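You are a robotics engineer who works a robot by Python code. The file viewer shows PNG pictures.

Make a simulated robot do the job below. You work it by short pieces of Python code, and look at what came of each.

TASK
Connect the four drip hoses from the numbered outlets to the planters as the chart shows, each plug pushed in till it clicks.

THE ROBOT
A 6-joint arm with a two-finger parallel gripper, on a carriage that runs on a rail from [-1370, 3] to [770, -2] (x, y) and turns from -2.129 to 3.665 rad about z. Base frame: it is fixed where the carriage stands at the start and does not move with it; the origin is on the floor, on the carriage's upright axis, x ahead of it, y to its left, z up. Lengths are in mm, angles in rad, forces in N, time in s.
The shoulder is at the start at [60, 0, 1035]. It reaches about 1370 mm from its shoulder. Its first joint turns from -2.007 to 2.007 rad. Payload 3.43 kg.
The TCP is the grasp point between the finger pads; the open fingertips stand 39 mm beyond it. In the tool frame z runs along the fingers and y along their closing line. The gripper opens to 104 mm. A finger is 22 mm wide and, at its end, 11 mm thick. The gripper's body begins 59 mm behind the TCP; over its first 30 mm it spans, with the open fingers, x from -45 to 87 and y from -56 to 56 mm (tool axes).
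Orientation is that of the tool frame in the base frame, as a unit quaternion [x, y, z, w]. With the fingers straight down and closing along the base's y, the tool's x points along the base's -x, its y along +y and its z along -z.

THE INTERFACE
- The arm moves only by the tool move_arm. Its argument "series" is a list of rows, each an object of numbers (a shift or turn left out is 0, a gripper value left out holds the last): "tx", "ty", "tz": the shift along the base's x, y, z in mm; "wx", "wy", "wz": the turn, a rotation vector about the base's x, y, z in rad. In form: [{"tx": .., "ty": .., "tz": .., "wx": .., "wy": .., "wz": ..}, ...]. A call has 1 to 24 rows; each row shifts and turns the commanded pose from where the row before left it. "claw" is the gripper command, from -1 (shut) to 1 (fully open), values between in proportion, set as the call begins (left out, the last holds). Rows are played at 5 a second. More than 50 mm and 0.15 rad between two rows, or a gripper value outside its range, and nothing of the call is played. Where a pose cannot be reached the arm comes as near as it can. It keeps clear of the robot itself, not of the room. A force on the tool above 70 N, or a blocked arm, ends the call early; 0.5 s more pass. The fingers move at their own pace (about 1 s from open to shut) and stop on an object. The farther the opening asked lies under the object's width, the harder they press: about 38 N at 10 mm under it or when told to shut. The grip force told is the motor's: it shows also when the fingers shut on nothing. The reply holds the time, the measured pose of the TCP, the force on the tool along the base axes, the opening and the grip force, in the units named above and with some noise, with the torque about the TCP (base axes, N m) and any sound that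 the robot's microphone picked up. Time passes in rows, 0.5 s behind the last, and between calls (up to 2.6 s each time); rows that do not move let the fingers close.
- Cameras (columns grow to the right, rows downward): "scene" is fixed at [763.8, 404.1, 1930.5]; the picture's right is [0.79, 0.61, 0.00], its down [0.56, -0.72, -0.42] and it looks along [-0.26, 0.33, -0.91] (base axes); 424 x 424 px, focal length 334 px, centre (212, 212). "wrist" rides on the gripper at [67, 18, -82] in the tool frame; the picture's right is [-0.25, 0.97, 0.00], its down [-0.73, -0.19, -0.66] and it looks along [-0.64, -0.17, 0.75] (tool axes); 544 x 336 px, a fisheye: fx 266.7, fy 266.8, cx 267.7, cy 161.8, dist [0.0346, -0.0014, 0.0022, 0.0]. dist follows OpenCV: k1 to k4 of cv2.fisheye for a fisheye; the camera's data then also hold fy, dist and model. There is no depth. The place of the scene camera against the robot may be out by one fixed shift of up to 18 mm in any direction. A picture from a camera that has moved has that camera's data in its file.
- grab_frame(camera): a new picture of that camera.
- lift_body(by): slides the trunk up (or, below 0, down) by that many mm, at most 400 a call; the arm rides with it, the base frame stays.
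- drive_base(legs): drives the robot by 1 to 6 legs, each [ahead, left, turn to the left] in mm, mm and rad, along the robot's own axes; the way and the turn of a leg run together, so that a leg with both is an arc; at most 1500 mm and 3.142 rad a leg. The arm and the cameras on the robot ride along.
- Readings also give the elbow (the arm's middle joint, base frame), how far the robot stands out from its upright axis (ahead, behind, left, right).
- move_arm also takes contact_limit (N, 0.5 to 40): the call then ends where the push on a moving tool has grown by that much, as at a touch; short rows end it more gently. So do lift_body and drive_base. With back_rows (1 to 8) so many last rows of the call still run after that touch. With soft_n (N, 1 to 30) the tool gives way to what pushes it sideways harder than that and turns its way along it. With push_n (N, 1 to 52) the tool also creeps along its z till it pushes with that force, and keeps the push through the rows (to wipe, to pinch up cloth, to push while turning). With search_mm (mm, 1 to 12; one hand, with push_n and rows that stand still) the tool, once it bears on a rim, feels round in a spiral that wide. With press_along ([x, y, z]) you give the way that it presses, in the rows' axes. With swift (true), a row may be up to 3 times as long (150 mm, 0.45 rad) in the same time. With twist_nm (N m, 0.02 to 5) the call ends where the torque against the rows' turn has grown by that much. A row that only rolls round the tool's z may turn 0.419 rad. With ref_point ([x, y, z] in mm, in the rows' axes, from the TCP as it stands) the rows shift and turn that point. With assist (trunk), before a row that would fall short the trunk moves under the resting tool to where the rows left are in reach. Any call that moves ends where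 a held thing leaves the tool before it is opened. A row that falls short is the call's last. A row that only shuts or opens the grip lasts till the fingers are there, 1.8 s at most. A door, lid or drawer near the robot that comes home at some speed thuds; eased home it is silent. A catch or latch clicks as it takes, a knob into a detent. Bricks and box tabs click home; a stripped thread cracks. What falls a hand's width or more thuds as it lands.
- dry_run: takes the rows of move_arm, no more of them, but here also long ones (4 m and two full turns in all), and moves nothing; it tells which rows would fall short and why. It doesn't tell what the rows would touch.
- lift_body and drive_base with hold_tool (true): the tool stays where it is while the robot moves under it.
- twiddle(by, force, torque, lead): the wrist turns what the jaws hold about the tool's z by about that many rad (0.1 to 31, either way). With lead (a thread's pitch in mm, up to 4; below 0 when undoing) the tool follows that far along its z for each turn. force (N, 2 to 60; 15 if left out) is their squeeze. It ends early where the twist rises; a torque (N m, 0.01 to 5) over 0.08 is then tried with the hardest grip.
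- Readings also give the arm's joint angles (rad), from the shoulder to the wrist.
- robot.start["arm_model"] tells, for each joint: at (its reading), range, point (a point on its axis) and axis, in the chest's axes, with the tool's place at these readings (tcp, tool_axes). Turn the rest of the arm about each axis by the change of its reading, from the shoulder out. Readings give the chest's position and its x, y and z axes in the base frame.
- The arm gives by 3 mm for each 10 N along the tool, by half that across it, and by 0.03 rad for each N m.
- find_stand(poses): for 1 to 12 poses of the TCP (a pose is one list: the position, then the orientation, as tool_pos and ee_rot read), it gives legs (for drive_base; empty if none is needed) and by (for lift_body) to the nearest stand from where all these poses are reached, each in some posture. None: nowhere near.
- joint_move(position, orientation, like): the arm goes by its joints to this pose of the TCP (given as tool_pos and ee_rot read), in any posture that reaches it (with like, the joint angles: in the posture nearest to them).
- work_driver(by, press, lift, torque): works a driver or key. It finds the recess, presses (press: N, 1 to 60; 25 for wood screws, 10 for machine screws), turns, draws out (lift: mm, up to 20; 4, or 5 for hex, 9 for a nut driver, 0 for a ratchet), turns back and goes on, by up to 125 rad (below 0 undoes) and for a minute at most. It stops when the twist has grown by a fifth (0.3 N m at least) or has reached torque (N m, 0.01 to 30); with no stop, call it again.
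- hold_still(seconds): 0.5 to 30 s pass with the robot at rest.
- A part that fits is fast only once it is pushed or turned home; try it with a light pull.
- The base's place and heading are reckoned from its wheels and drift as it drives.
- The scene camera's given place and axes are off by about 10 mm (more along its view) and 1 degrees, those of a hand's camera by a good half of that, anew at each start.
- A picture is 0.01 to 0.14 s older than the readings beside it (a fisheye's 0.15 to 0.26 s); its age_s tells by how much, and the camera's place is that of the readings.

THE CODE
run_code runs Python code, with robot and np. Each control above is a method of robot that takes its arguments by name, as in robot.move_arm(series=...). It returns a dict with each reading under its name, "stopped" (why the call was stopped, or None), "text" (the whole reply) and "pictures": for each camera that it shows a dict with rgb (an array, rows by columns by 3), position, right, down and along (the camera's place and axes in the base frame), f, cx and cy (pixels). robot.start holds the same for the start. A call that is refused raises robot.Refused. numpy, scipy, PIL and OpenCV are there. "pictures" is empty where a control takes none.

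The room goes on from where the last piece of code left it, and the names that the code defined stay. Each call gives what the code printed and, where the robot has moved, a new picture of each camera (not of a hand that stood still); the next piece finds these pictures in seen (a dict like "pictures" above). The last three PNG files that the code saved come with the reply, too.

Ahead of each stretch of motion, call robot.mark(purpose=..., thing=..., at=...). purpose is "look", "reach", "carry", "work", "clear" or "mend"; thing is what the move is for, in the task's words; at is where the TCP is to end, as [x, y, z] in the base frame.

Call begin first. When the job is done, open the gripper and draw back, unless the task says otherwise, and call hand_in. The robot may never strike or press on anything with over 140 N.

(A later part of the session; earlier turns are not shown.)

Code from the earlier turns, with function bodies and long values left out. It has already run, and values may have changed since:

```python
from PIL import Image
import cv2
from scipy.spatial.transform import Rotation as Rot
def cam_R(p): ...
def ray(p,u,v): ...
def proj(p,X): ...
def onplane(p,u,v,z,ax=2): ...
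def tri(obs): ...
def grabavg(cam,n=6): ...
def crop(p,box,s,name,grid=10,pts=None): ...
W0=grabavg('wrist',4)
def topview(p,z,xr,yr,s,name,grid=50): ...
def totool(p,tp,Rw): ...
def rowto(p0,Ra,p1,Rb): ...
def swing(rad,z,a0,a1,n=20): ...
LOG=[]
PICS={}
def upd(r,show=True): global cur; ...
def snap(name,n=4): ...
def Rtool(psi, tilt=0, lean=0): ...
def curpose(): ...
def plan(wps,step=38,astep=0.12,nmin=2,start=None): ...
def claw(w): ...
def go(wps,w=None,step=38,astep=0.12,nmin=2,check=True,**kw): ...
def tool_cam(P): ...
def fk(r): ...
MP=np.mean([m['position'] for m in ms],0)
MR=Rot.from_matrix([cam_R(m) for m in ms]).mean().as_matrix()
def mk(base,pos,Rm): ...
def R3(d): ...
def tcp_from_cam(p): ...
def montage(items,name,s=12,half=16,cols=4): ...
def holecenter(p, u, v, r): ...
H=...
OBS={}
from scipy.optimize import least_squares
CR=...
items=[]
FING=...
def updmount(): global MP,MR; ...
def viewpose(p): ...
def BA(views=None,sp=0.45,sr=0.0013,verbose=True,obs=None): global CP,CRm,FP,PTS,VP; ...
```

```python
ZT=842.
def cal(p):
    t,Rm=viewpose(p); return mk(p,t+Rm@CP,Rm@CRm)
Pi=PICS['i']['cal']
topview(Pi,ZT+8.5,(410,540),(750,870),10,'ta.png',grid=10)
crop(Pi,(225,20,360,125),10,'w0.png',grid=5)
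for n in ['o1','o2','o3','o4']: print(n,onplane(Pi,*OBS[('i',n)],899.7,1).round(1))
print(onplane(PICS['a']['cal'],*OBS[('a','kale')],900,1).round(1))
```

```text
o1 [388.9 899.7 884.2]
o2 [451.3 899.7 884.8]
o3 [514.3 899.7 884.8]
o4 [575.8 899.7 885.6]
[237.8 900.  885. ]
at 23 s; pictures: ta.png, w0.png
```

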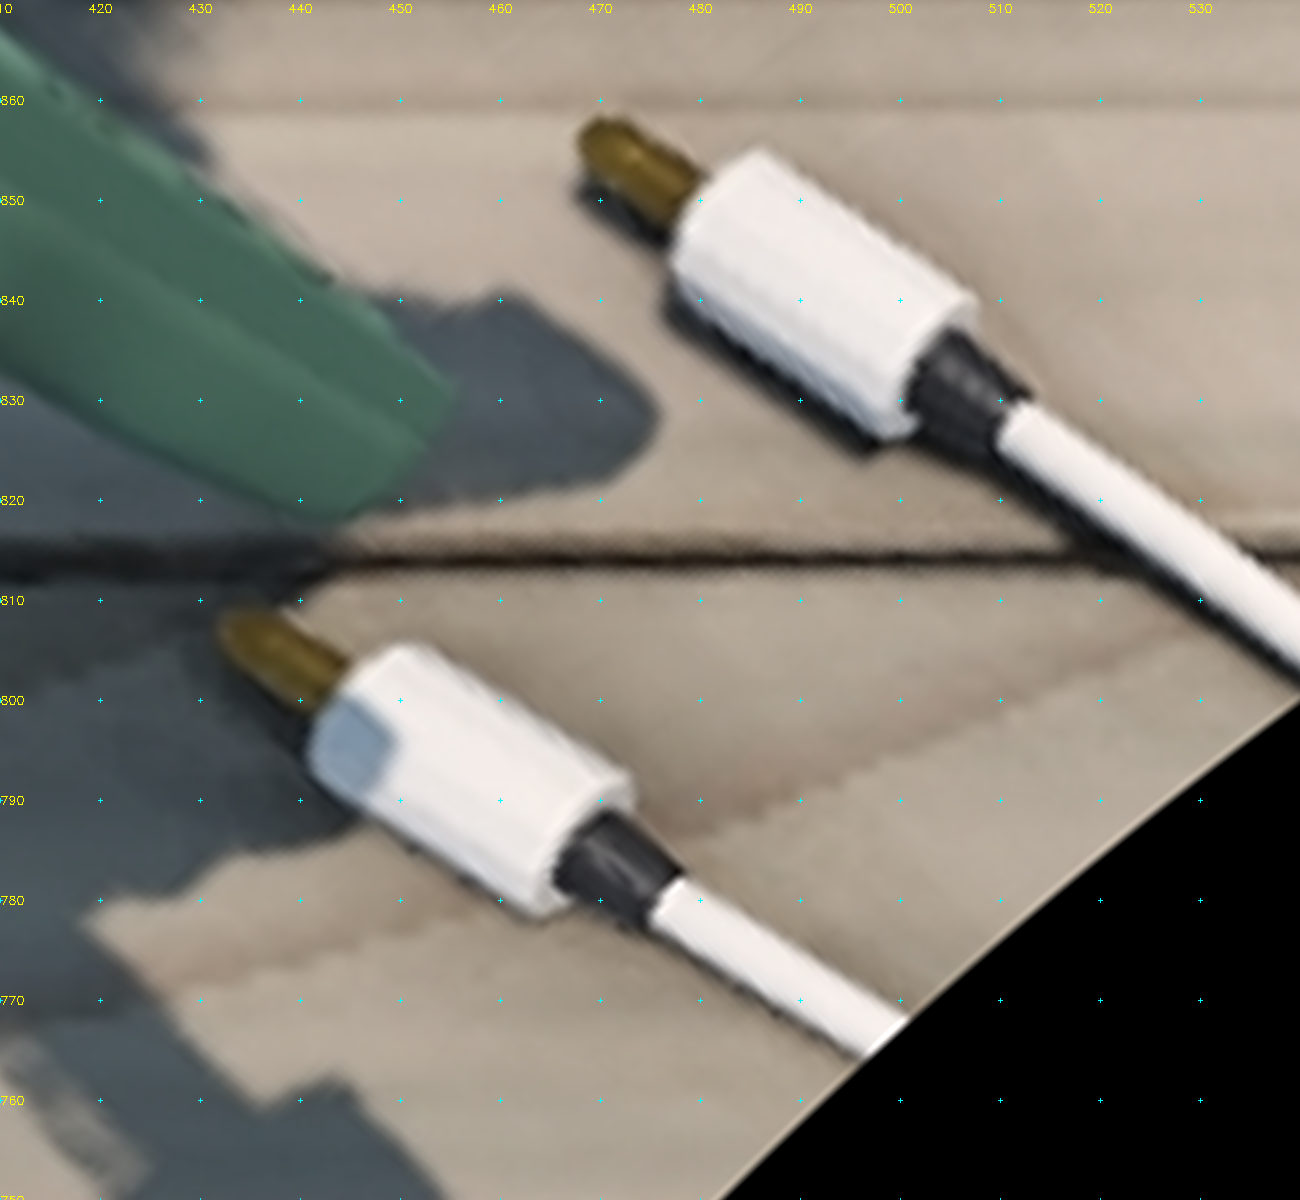

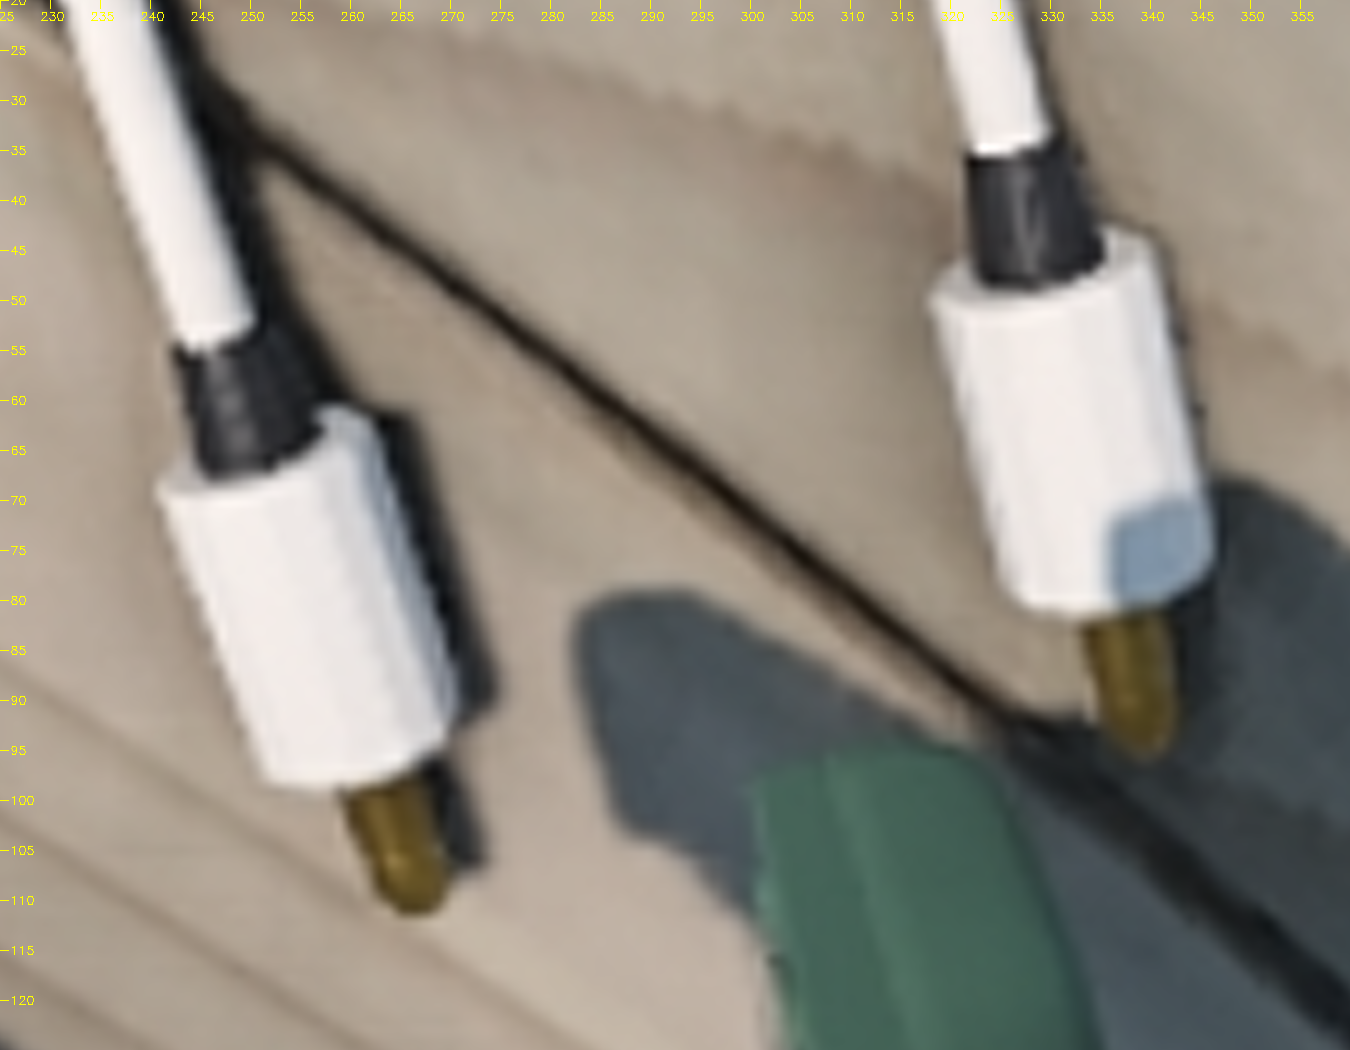

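```python
def est():
    # best guess of the present pose: readings of the last reply and of the camera
    p=robot.grab_frame(camera='wrist')['pictures']['wrist']; p['tp']=np.array(cur['tool_pos']); p['q']=np.array(cur['ee_rot'])
    t,Rm=viewpose(p); return t,Rot.from_matrix(Rm)
curpose=est
def tipz(w): return FP[3]+FP[4]*(w-104.2)
def hd(psi): return np.array([np.cos(np.radians(psi)),np.sin(np.radians(psi)),0])
def grasp_pose(c,psi,w=27,clear=1.2):
    return np.array([c[0],c[1],ZT+tipz(w)+clear])-hd(psi)*1.0
g=grasp_pose((492.9,841),145.7); print(g)
robot.mark(purpose='reach',thing='white hose plug',at=[float(x) for x in g])
go([(g+[0,0,28],Rtool(145.7)),(g,Rtool(145.7))],w=27,step=22)
P=snap('j'); Pj=cal(P); print(viewpose(P)[0])
crop(P,(0,0,544,336),2.6,'w0.png',grid=20)
topview(Pj,ZT+8,(440,540),(800,890),10,'ta.png',grid=10)
```

```text
[493.72609829 840.43647395 867.0628083 ]
t 24.5 pos [493.4, 838.2, 865.1] psi 145.4 z [-0.002  0.001 -1.   ] F [0.2, -0.1, -0.2] M [0.02, 0.01, -0.01] w 26.9 grip 0.1 j1 0.194 stopped: None
    ["joints allow a turn about the tool's z of: [4.538, -1.396]"]
[494.05961137 839.34185262 864.84376921]
at 25 s; pictures: scene, wrist, w0.png, ta.png
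```

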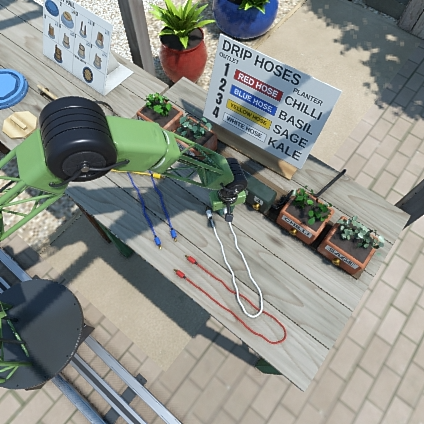

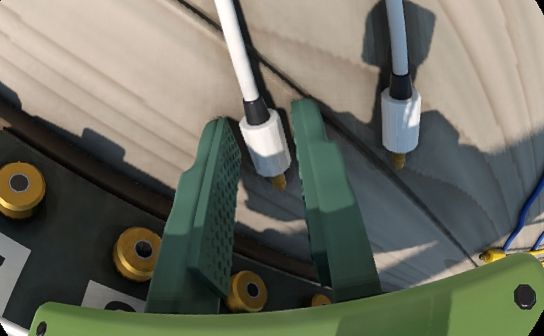

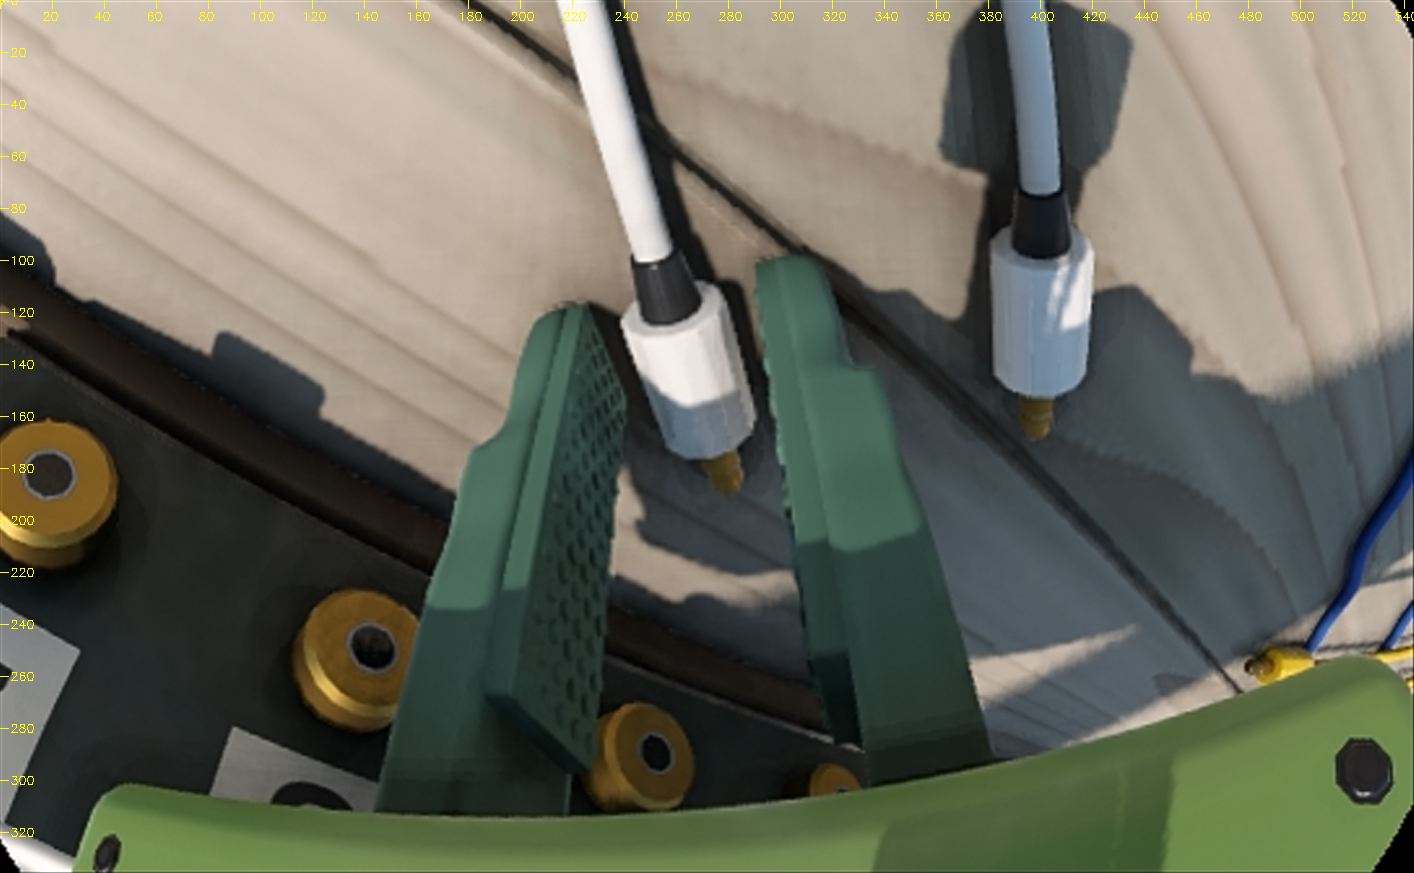

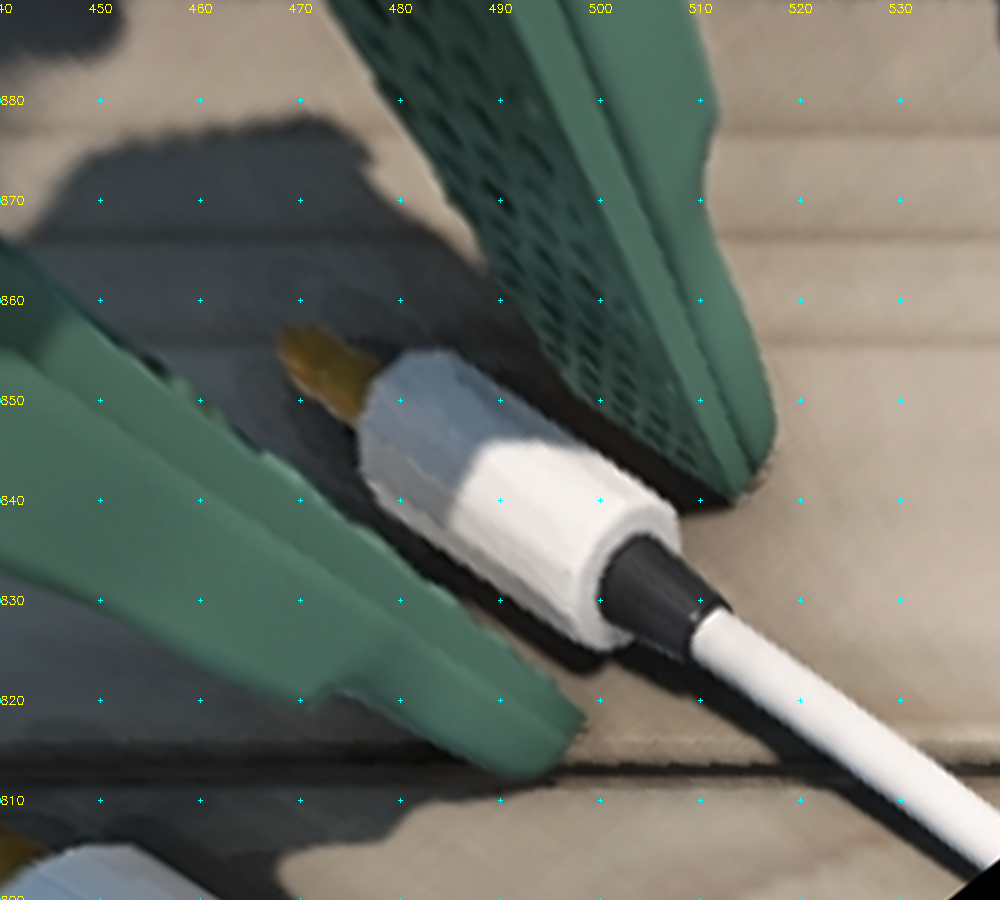

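```python
for n,(u,v,r_) in dict(o4=(19,182.5,10),o3=(143.5,249,9),o2=(252,289.5,7)).items():
    OBS[('j',n)]=holecenter(PICS['j'],u,v,r_); print(n,np.round(OBS[('j',n)],1))
OBS[('j','4bm')]=(31,250.2); OBS[('j','3bp')]=(89.2,279.4)
montage([(PICS['j'],*uv,n) for (k,n),uv in OBS.items() if k=='j'],'m.png',s=10,half=15,cols=5)
BA(sp=0.6,sr=0.001); print(VP['i'],VP['j'])
r=upd(robot.move_arm(series=[dict(tx=0),dict(tx=0)],claw=-1))
P=snap('k'); print(viewpose(P)[0]); crop(P,(200,60,340,220),8,'w0.png',grid=10)
```

```text
o4 [ 18.8 182.5]
o3 [143.3 249.2]
o2 [252.2 289.5]
mount [-2.67 -0.41  7.1 ] [-0.72 -0.19 -0.14] sd [0.34 0.19 2.72] [0.08 0.11 0.1 ] finger [10.541  1.02   1.037 37.604  0.183 69.199]
rms px 0.20336476647592377 0.6401775611819287 pose 0.7513686524312169 0.00031449747152303325
1bm [372.3 910.6 904.6]; 1bp [406.4 910.9 904.1]; 1tm [371.7 911.1 934.8]; 1tp [407.1 910.2 935.9]; 2bm [434.  911.  904.4]; 2tm [433.5 912.2 934.2]; 3bp [530.6 911.1 904.1]; 3tp [530.7 911.3 934.8]; 4bm [558.7 912.2 903.6]; Bbp [126.6 909.8 910.3]; Btp [127.  910.5 939.6]; Kbm [180.9 910.4 910.2]; Ktm [181.1 910.2 939.9]; basil [ 72.4 900.1 886. ]; o1 [389.1 899.3 884.9]; o2 [451.1 899.8 884.8]; o3 [513.7 899.4 885. ]; o4 [576.2 900.8 884.1]; 
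[498.42846342 823.73214677 966.03993131] [494.20532556 839.41980065 865.27377775]
t 25.5 pos [493.3, 838.1, 867.2] psi 145.4 z [-0.002  0.001 -1.   ] F [-0.3, -0.2, 0.2] M [0.04, -0.03, 0.0] w 17.4 grip 37.4 j1 0.194 stopped: None
    ['mean force: [-0.06, 0.11, 0.06]', "joints allow a turn about the tool's z of: [4.538, -1.396]"]
[494.05844182 838.9703185  866.6159483 ]
at 26 s; pictures: scene, wrist, m.png, w0.png
```

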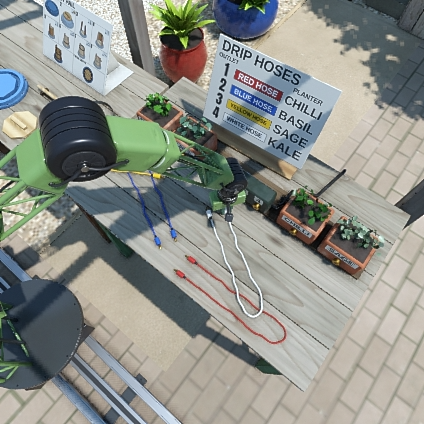

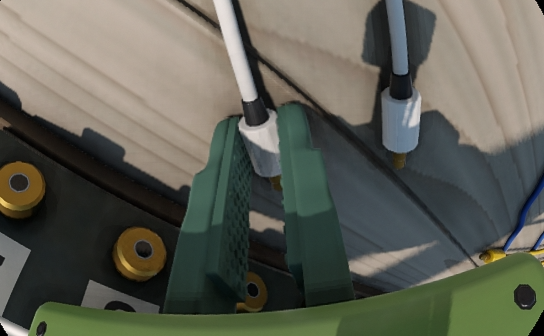

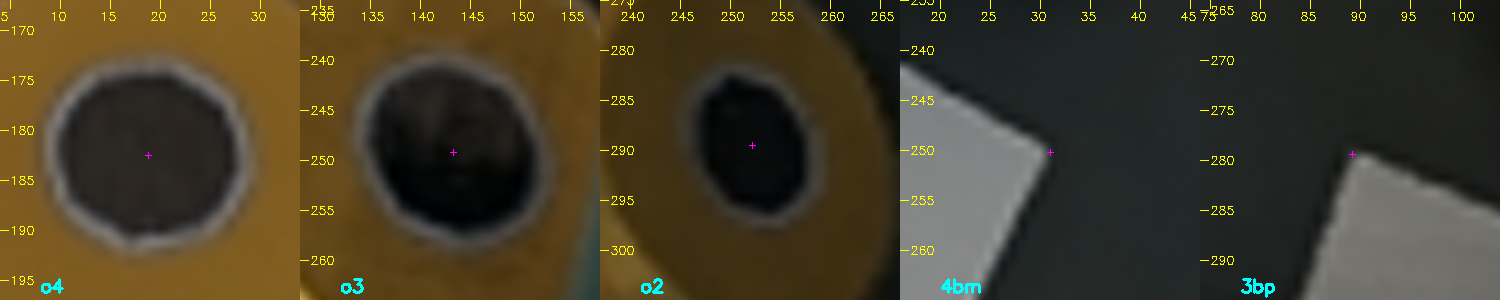

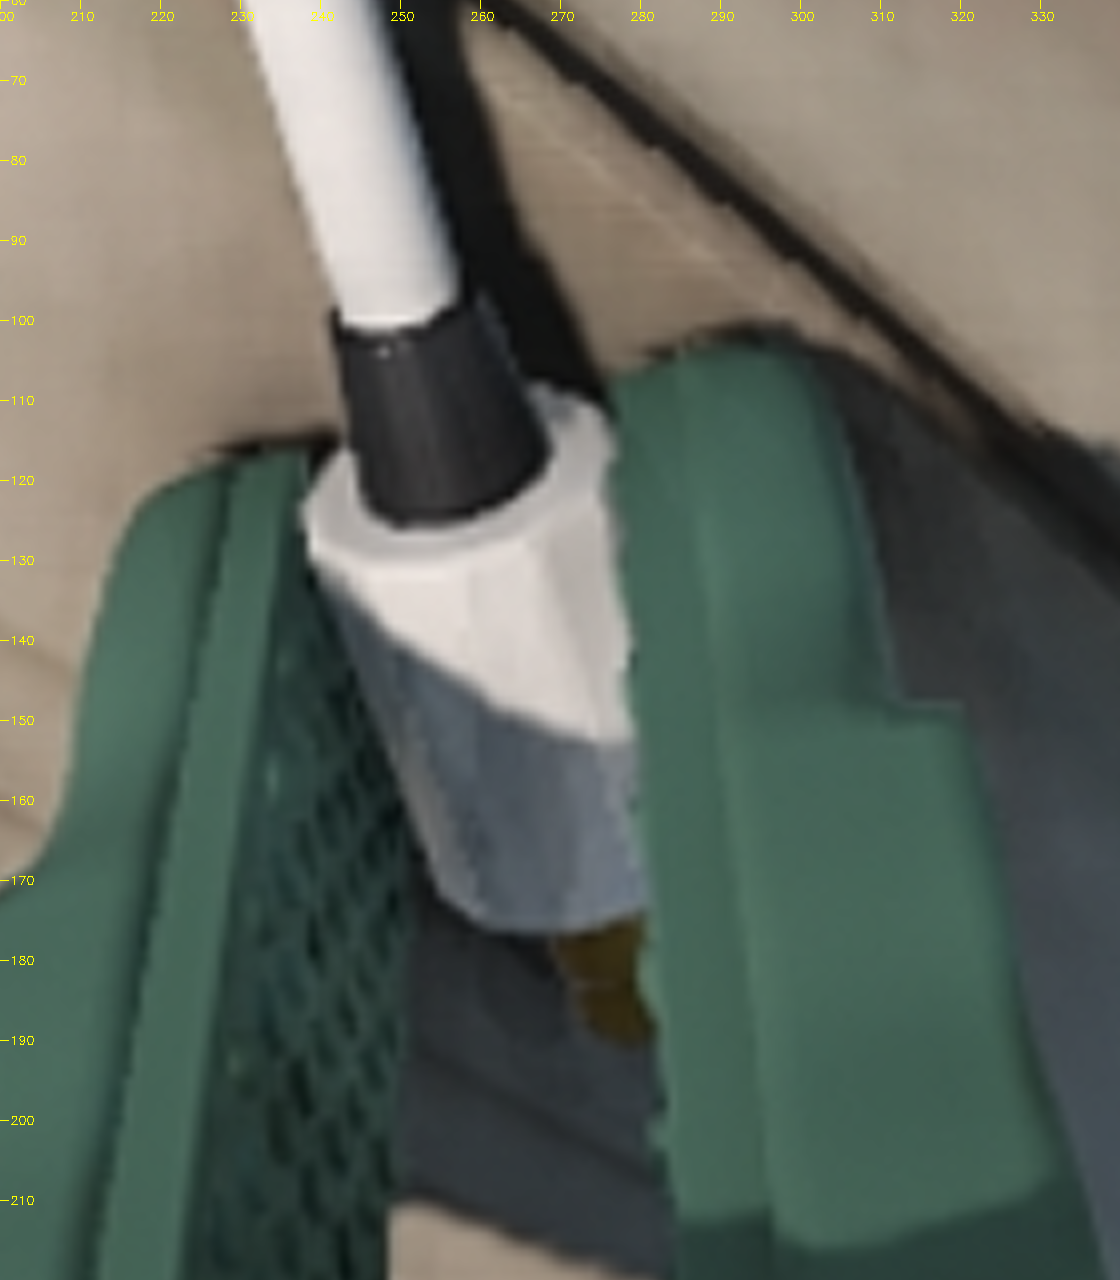

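```python
Pi,Pj=PICS['i']['cal'],PICS['j']['cal']
print(tri([(Pi,266.0,107.7),(Pj,280,183.5)]),tri([(Pi,246.3,52.6),(Pj,251.3,97.5)]))
print(tri([(Pi,338.8,92),(Pj,398.3,163.5)]),tri([(Pi,325.6,33.3),(Pj,399,72)]))
SOCK=dict(basil=np.array([72.4,900.1,885.5]),kale=np.array([237.5,900,885.2]),o1=np.array([389.1,899.8,884.8]),o2=np.array([451.3,899.8,884.8]),o3=np.array([513.7,899.9,884.8]),o4=np.array([576.1,900.1,884.8]))
tgt=SOCK['o4']+[0,-43,15.3]
robot.mark(purpose='carry',thing='white hose plug to outlet 4',at=[float(x) for x in SOCK['o4']+[0,-15,15.3]])
go([((508,836,890),Rtool(135)),((565,842,901),Rtool(96)),(tgt,Rtool(90))],step=20,astep=0.11)
P=snap('l'); print(viewpose(P)[0]); crop(P,(0,0,544,336),2.6,'w0.png',grid=20); crop(P,(200,90,340,250),8,'w1.png',grid=10,pts=proj(cal(P),SOCK['o4']))
```

```text
(array([470.36279534, 855.33531769, 848.81472667]), [array([ 0.4, -0.1]), array([-0.6,  0.1])]) (array([511.83485325, 826.11141548, 853.0239404 ]), [array([ 0.4, -0.1]), array([-0.9,  0.2])])
(array([434.61988608, 806.5366943 , 849.70083941]), [array([-0.1,  0.1]), array([ 0.2, -0.2])]) (array([476.74586782, 779.91929333, 850.067588  ]), [array([-0.3,  0.8]), array([ 0.7, -1.4])])
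t 28.2 pos [574.8, 856.9, 900.2] psi 90.0 z [ 0.001 -0.001 -1.   ] F [-0.8, 0.0, 0.2] M [0.0, -0.02, -0.03] w 16.7 grip 37.8 j1 0.257 stopped: None
    ["joints allow a turn about the tool's z of: [3.491, -2.269]"]
[575.09309588 856.89955172 899.24525804]
at 28 s; pictures: scene, wrist, w0.png, w1.png
```

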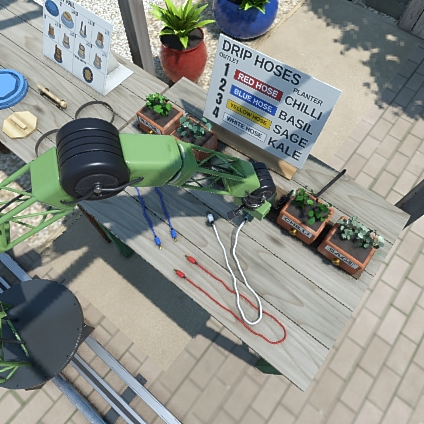

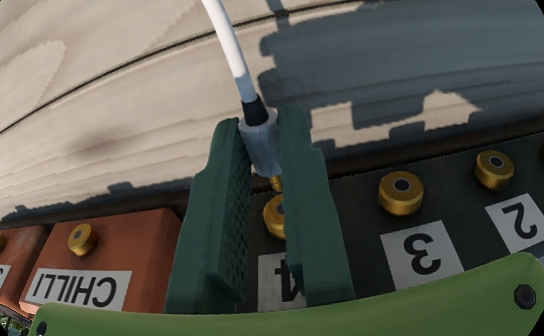

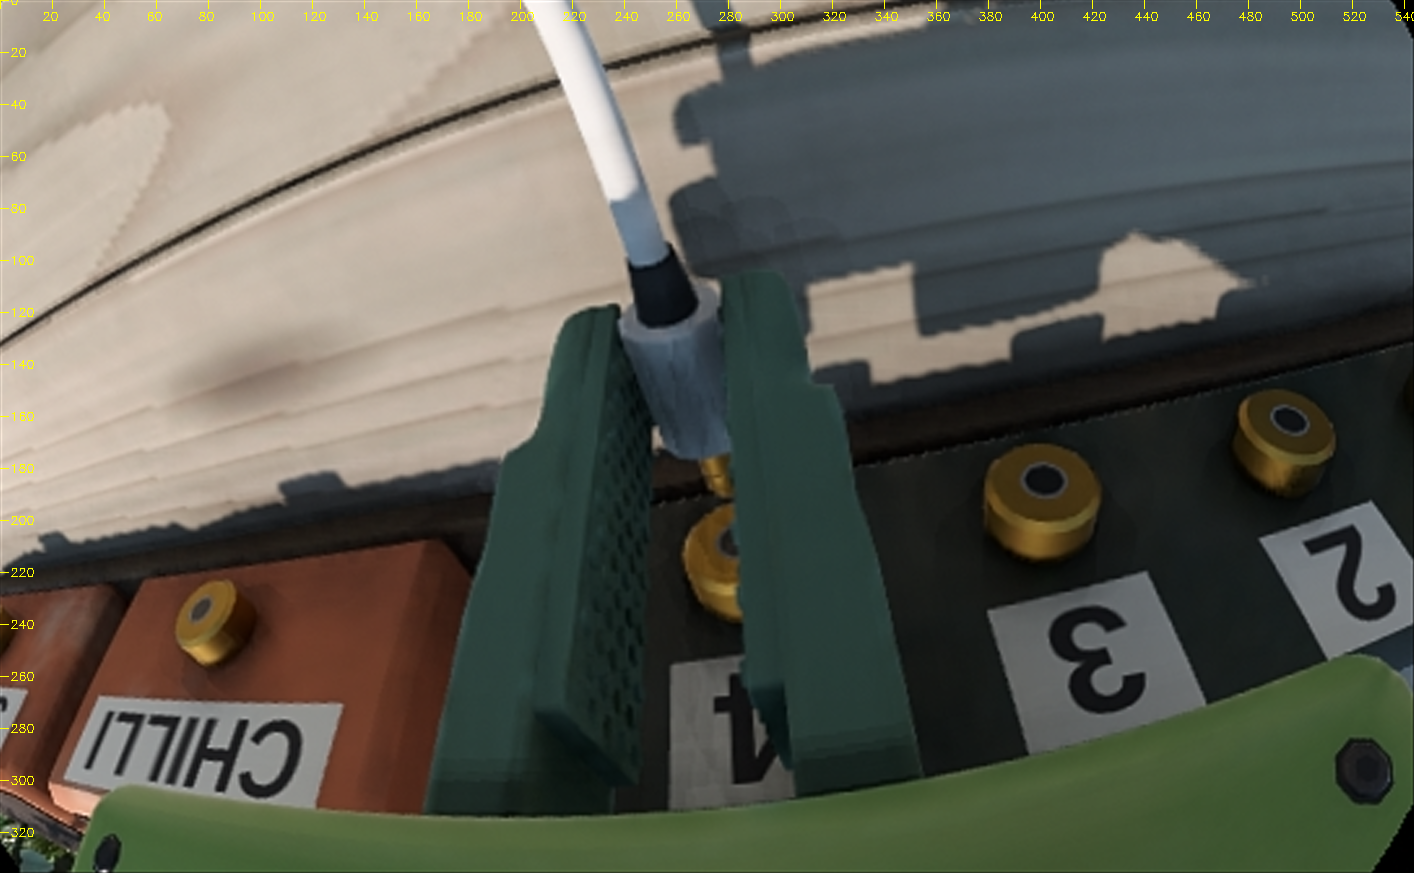

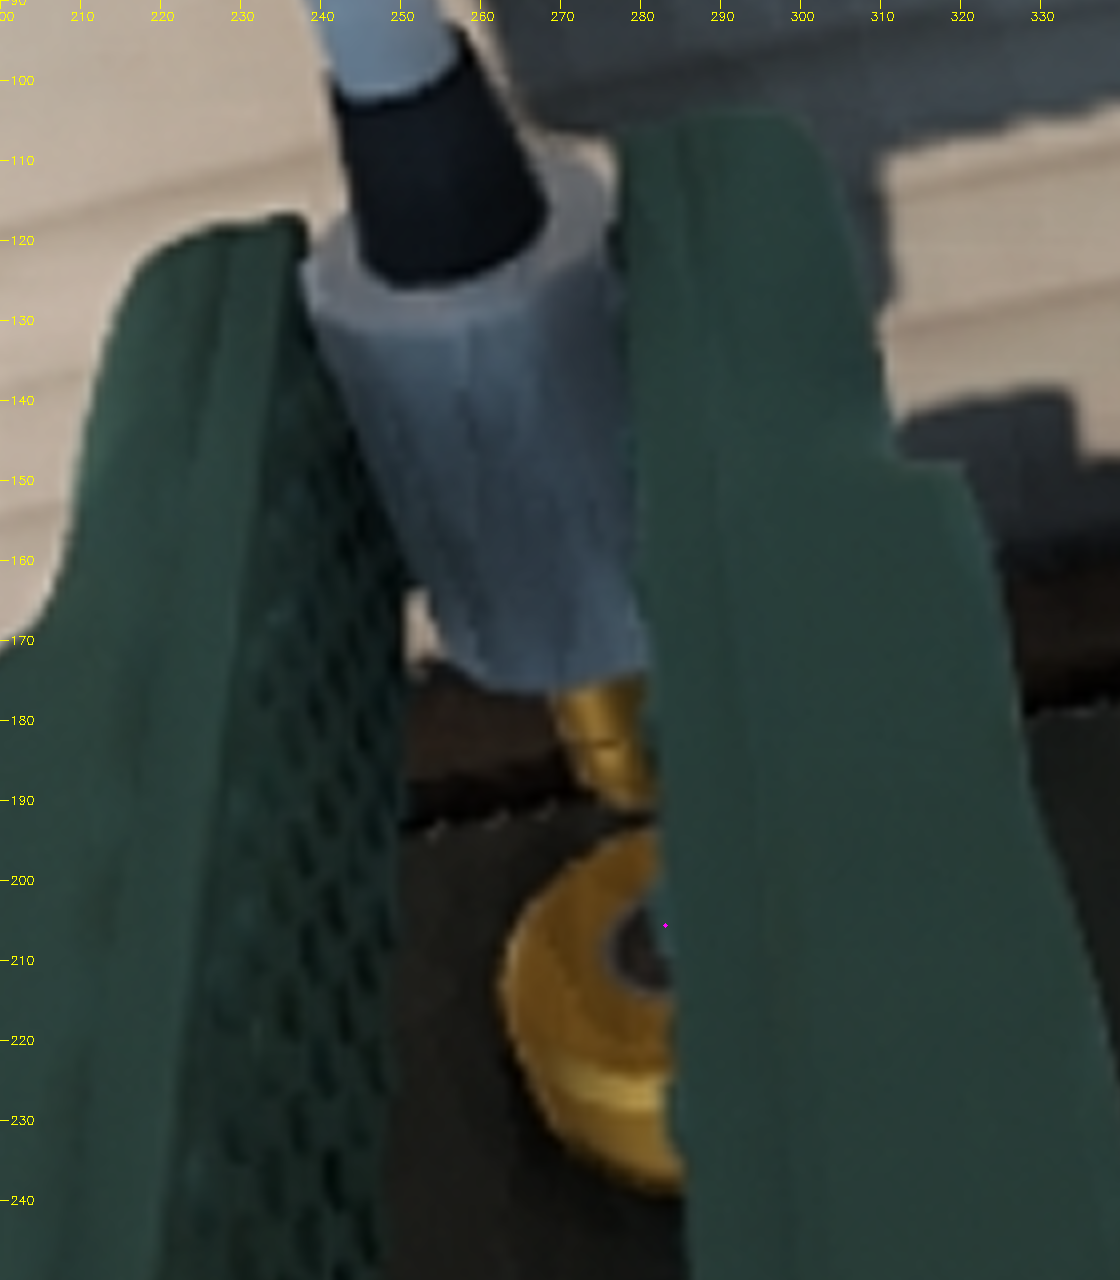

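```python
def corner(p,u,v,win=3):
    s=6; h=8; u0,v0=int(u)-h,int(v)-h
    t=cv2.cvtColor(crop(p,(u0,v0,u0+2*h,v0+2*h),s,None,grid=0),cv2.COLOR_RGB2GRAY).astype(np.float32)
    c=cv2.cornerSubPix(t,np.array([[[(u-u0)*s,(v-v0)*s]]],np.float32),(int(win*s*1.6),)*2,(s,s),(3,40,0.01))[0,0]
    return u0+c[0]/s,v0+c[1]/s
P=PICS['l']
for n,(u,v,r_) in dict(o3=(401.5,185,7.5),o2=(495.5,161.5,6.5),chilli=(77,235,5)).items(): OBS[('l',n)]=holecenter(P,u,v,r_)
for n,(u,v) in {'3bp':(380,234.5),'3bm':(441,220),'2bp':(484.5,207),'2bm':(527.5,193),'4bp':(257.5,255),'Cbm':(131.5,270.3),'Cbp':(37.5,267.5)}.items(): OBS[('l',n)]=corner(P,u,v)
montage([(P,*uv,n) for (k,n),uv in OBS.items() if k=='l'],'m.png',s=12,half=12,cols=5)
BA(sp=0.6,sr=0.001); print(VP['l'])
PL=dict(R=8.7,L=26.,pin=16.,rp=3.2)
def plugwire(x0,z0,pitch=0,y0=0):
    # tool frame; x0: x of rear face centre; pitch>0: tip lower (toward +z)
    a=np.array([-np.cos(pitch),0,np.sin(pitch)]); e1=np.array([0,1.,0]); e2=np.cross(a,e1); o=np.array([x0,y0,z0])
    th=np.linspace(0,2*np.pi,24,endpoint=False); ring=lambda s,r:o+a*s+r*(np.outer(np.cos(th),e1)+np.outer(np.sin(th),e2))
    return np.vstack([ring(0,PL['R']),ring(PL['L'],PL['R']),ring(PL['L']+PL['pin']-PL['rp'],PL['rp']),[o+a*(PL['L']+PL['pin'])],ring(-9,3.6)]), o+a*(PL['L']+PL['pin']), a
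def TC(p): return mk(p,CP,CRm)
T=TC(P)
print(onplane(T,277.6,185.5,15.3).round(1),onplane(T,257.5,119,15.3).round(1),onplane(T,250,97.5,15.3).round(1))
w,tip,a=plugwire(10.3,15.3)
th=np.linspace(0,2*np.pi,24,endpoint=False)
def sockwire(c): return np.vstack([c+r*np.stack([np.cos(th),0*th,np.sin(th)],1) for r in (4.2,11)])
crop(P,(220,85,310,245),8,'w1.png',grid=10,pts=np.vstack([proj(T,w),proj(P['cal'],sockwire(PTS['o4']))]))
```

```text
mount [-2.71 -0.08  7.4 ] [-0.65 -0.25 -0.11] sd [0.32 0.19 2.69] [0.08 0.1  0.09] finger [10.537  0.957  1.012 37.84   0.183 69.009]
rms px 0.19632858271774453 0.6566143759132927 pose 0.789985333453687 0.00031697251601105826
1bm [372.3 910.5 905. ]; 1bp [406.4 910.8 904.5]; 1tm [371.7 911.  935.1]; 1tp [407.  910.1 936.3]; 2bm [434.  911.  904.9]; 2tm [433.5 912.  934.6]; 3bp [530.4 910.7 904.7]; 3tp [530.5 910.9 935.3]; 4bm [558.4 911.8 904.2]; 4bp [593.6 913.1 903.1]; Bbp [126.9 910.2 909.9]; Btp [127.2 910.9 939.2]; Kbm [181.2 910.7 909.8]; Ktm [181.4 910.5 939.6]; basil [ 72.6 900.2 885.7]; o1 [389.1 899.2 885.4]; o2 [451.1 899.4 885.5]; o3 [513.5 898.8 885.8]; o4 [575.8 900.5 884.8]; 
[575.17445982 856.94074812 897.65853043]
[-28.1  -0.5  15.3] [10.8  0.4 15.3] [20.8  0.3 15.3]
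at 28 s; pictures: m.png, w1.png
```

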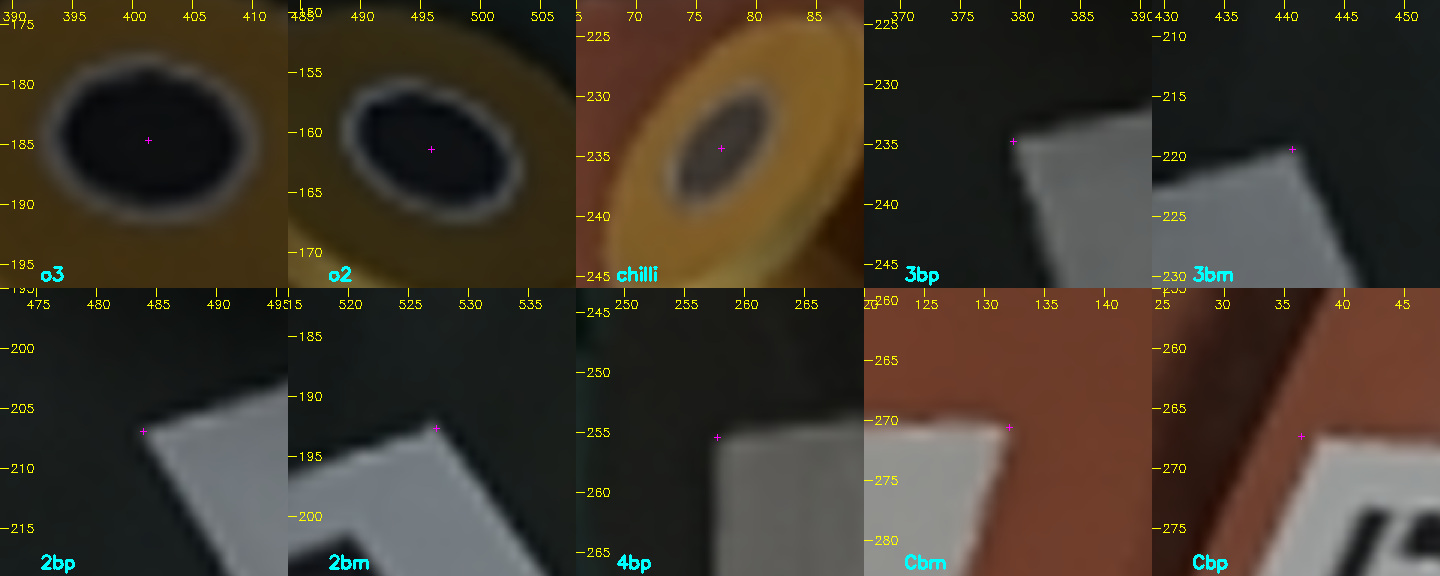

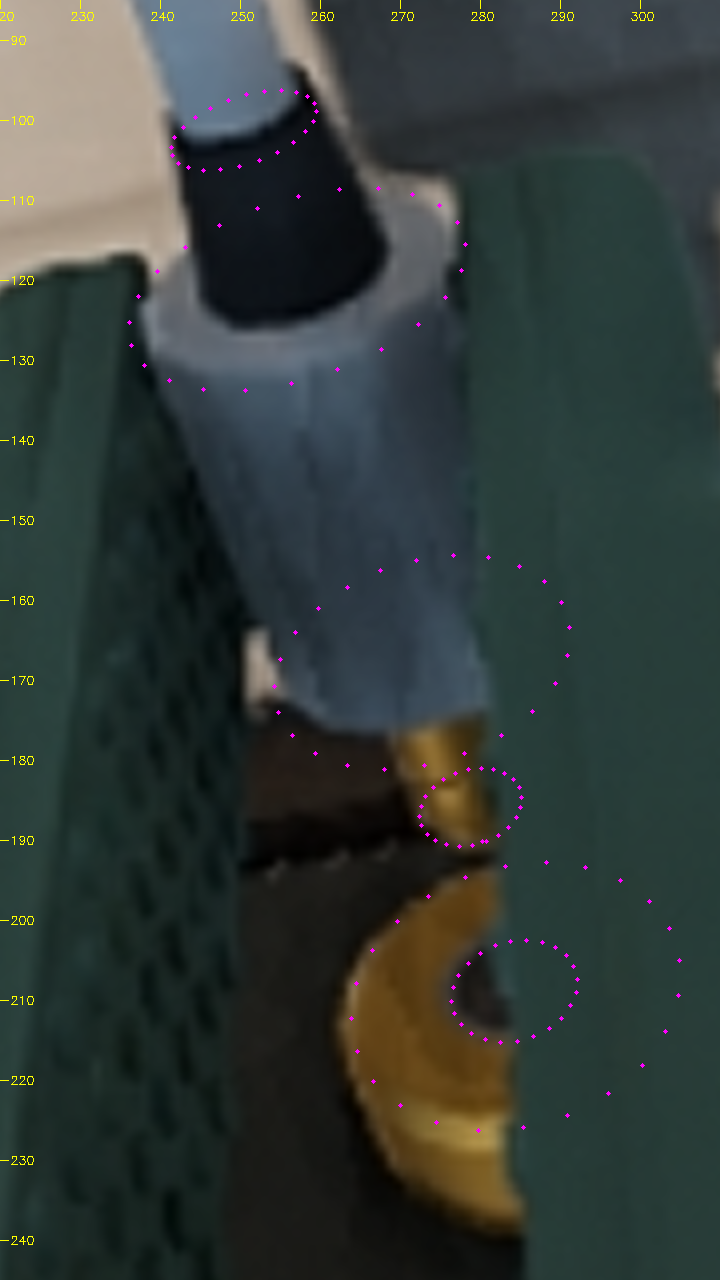

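```python
def struct(Pd,g):
    # g: slope, socket y0, socket z, label dy, manifold label zb, zt, half width, planter label zb, zt, pitch of outlets, x of o1, planter label dy
    s,y0,zs,dy,zb,zt_,hw,pb,pt,dx,x1,dyp=g; res=[]
    for n,X in Pd.items():
        yl=y0+s*(X[0]-400)
        if n in SOCKN:
            res+=[(X[1]-yl)/0.15,(X[2]-zs)/0.15]
            if n[0]=='o': res.append((X[0]-x1-dx*(int(n[1])-1))/0.1)
        elif n[0] in '1234':
            res+=[(X[1]-yl-dy)/0.1,(X[2]-(zb if n[1]=='b' else zt_))/0.1,(X[0]-x1-dx*(int(n[0])-1)-(hw if n[2]=='p' else -hw))/0.1]
        elif n[0] in 'BKCS':
            res+=[(X[1]-yl-dyp)/0.15,(X[2]-(pb if n[1]=='b' else pt))/0.15]
    return res
SOCKN=['basil','kale','o1','o2','o3','o4','chilli','sage']
def BA(sp=0.8,sr=0.001,verbose=True,obs=None):
    global CP,CRm,PTS,FP,VP,GS,VR
    updmount(); ob=obs or OBS
    vs=sorted({k for k,n in ob}); ns=sorted({n for k,n in ob})
    vp={k:viewpose(PICS[k]) for k in vs}
    X0=[]
    for n in ns:
        k,uv=[(k,uv) for (k,m),uv in ob.items() if m==n][-1]
        X0.append(onplane(cal(PICS[k]),*uv,900 if n in SOCKN else 911,1))
    byview={k:([ns.index(n) for (kk,n) in ob if kk==k],np.array([uv for (kk,n),uv in ob.items() if kk==k])) for k in vs}
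    keys=[(k,n) for k in vs for (kk,n) in ob if kk==k]
    FA=np.array(FING)
    def unpack(x): return x[:6],x[6:12],x[12:24],x[24:24+6*len(vs)].reshape(-1,6),x[24+6*len(vs):].reshape(-1,3)
    def f(x,full=False):
        c,fp,g,dv,X=unpack(x); cp=MP+c[:3]; cr=Rot.from_rotvec(c[3:]).as_matrix()@MR
        res=[]; cams={}; dR=Rot.from_rotvec(dv[:,3:]).as_matrix()
        for i,k in enumerate(vs):
            t,Rm=vp[k]; Rm=dR[i]@Rm; t=t+dv[i,:3]
            cams[k]=mk(W0,t+Rm@cp,Rm@cr); idx,uv=byview[k]
            res+=list(((proj(cams[k],X[idx])-uv)/0.35).ravel())
        n1=len(res); T=mk(W0,cp,cr); hx,d0,d1,z1,kk,L=fp
        w,sy,sx,top=FA[:,:4].T
        res+=list(((proj(T,np.stack([sx*hx,sy*(w/2+np.where(top>0,d1,d0)),z1+kk*(w-104.2)-top*L],1))-FA[:,4:])/0.8).ravel())
        n2=len(res)
        res+=list(c[:3]/6)+list(c[3:]/0.012)+[(z1-38)/0.3,(hx-10.8)/0.5]+list(dv[:,:3].ravel()/sp)+list(dv[:,3:].ravel()/sr)+struct(dict(zip(ns,X)),g)
        if full: return np.array(res),n1,n2,cams,cp,cr
        return np.array(res)
    x0=np.r_[[-2.7,-0.2,7.4,-0.011,-0.004,-0.002],[10.5,1,1,38,0.183,69],[0,900,885,11,904.5,935,17.3,910,939.5,62.2,389,11],np.zeros(6*len(vs)),np.ravel(X0)]
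    s=least_squares(f,x0,loss='soft_l1',f_scale=2,x_scale='jac')
    res,n1,n2,cams,CP,CRm=f(s.x,True); c,FP,GS,dv,X=unpack(s.x); PTS=dict(zip(ns,X))
    sd=np.sqrt(np.diag(np.linalg.inv(s.jac.T@s.jac)))
    for k in vs: PICS[k]['cal']=mk(PICS[k],cams[k]['position'],cam_R(cams[k]))
    VP={k:(vp[k][0]+dv[i,:3]) for i,k in enumerate(vs)}
    if verbose:
        print('mount',c[:3].round(2),np.degrees(c[3:]).round(2),'sd',sd[:3].round(2),np.degrees(sd[3:6]).round(2),'finger',FP.round(3))
        print('struct',GS.round(4))
        print('rms px',np.sqrt(np.mean(res[:n1]**2))*0.35,np.sqrt(np.mean(res[n1:n2]**2))*0.8)
        for i,k in enumerate(vs): print(k,dv[i,:3].round(1),end='; ')
        for i,kn in enumerate(keys):
            e=res[2*i:2*i+2]*0.35
            if np.abs(e).max()>0.9: print('  out',kn,e.round(1))
        print()
        for n in ns:
            if n in SOCKN: print(n,PTS[n].round(1),end='; ')
        print()
OBS[('l','Cbp')]=(37.6,267.6)
BA(); print({k:v.round(1) for k,v in VP.items()})
Pi,Pj=PICS['i']['cal'],PICS['j']['cal']
print(tri([(Pi,266.0,107.7),(Pj,280,183.5)]),tri([(Pi,246.3,52.6),(Pj,251.3,97.5)]))
print(tri([(Pi,338.8,92),(Pj,398.3,163.5)]),tri([(Pi,325.6,33.3),(Pj,399,72)]))
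for r in LOG[-6:]: print(fk(r)[0].round(1),r['tool_pos'],r['chest position'])
```

```text
mount [-2.61  0.09  7.66] [-0.56 -0.31 -0.06] sd [0.31 0.18 0.63] [0.06 0.08 0.09] finger [10.552  0.951  1.043 37.992  0.183 68.949]
struct [-1.500000e-03  8.990733e+02  8.859412e+02  1.154990e+01  9.051000e+02
  9.356022e+02  1.709760e+01  9.091921e+02  9.390084e+02  6.198310e+01
  3.895204e+02  1.154480e+01]
rms px 0.24044478096463628 0.6855175674237556
a [-1.5 -0.1  0. ]; b [ 0.3  0.3 -2.2]; c [0.3 0.9 0.3]; d [ 0.3 -0.2  2.5]; e [ 0.3  0.5 -0.3]; g [-0.5 -0.7 -0.8]; h [ 0.5 -0.3  0.1]; i [-0.3 -0.5  0.4]; j [0.1 0.1 1.6]; l [ 0.2  0.1 -1.3];   out ('b', '1tp') [ 0.5 -1.1]

basil [ 72.5 899.6 885.9]; chilli [728.5 898.6 885.9]; kale [237.5 899.3 885.9]; o1 [389.5 899.1 885.9]; o2 [451.5 899.  886. ]; o3 [513.5 898.9 886. ]; o4 [575.5 898.9 886. ]; 
{'a': array([  26.6,  656.7, 1085.2]), 'b': array([183.3, 830.1, 997.9]), 'c': array([149.7, 846. , 912.3]), 'd': array([134.4, 847.8, 889.4]), 'e': array([133.7, 851. , 865.6]), 'g': array([133.5, 851.2, 863.7]), 'h': array([ 43. , 772.2, 873.6]), 'i': array([498.2, 823.3, 966.6]), 'j': array([494. , 839.2, 866.6]), 'l': array([575.1, 857. , 898.1])}
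(array([470.48151948, 854.97321557, 850.00769478]), [array([ 0.4, -0.1]), array([-0.6,  0.2])]) (array([511.63013263, 825.89064892, 853.85465567]), [array([ 0.4, -0.1]), array([-0.8,  0.1])])
(array([434.81280793, 806.50048521, 850.70147841]), [array([-0.1,  0.1]), array([ 0.1, -0.1])]) (array([476.63855677, 779.93265112, 850.89599566]), [array([-0.3,  0.7]), array([ 0.6, -1.3])])
[ 28.4 726.8 871.9] [28.3, 725.6, 871.1] [-0.1, -0.2, 1034.4]
[ 34.3 729.3 903.8] [34.8, 731.5, 904.3] [-0.1, -0.1, 1034.3]
[498.6 822.4 965.4] [496.9, 823.2, 965.7] [-0.1, -0.4, 1034.4]
[492.7 838.6 864.3] [493.4, 838.2, 865.1] [-0.1, -0.2, 1034.4]
[492.7 838.8 866.3] [493.3, 838.1, 867.2] [-0.1, -0.3, 1034.4]
[576.2 856.3 899.1] [574.8, 856.9, 900.2] [-0.1, -0.4, 1034.4]
at 28 s; pictures: none, as the robot has not moved
```

```python
robot.mark(purpose='work',thing='white hose plug into outlet 4',at=[575.3,884,902])
rows=[dict(ty=2.5,tz=2.2),dict(ty=3,tz=1.5)]+[dict(ty=3) for _ in range(9)]
r=upd(robot.move_arm(series=rows,contact_limit=14))
P=snap('m'); print(viewpose(P)[0]); crop(P,(0,0,544,336),2.6,'w0.png',grid=20); crop(P,(200,90,340,250),7,'w1.png',grid=10)
```

```text
t 31.0 pos [575.5, 884.0, 903.5] psi 90.0 z [ 0.003 -0.003 -1.   ] F [2.0, -2.1, 1.0] M [0.04, -0.03, -0.04] w 16.7 grip 38.3 j1 0.241 stopped: stopped in row 11: the force on the tool changed by as much as was asked; the commanded pose now lies on the row's line, as far along as the tool got
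    ["joints allow a turn about the tool's z of: [3.491, -2.269]", 'heard: snap', "stopped in row 11: the force on the tool changed by as much as was asked; the commanded pose now lies on the row's line, as far along as the tool got"]
[575.66757874 884.09971469 902.98594345]
at 31 s; pictures: scene, wrist, w0.png, w1.png
```

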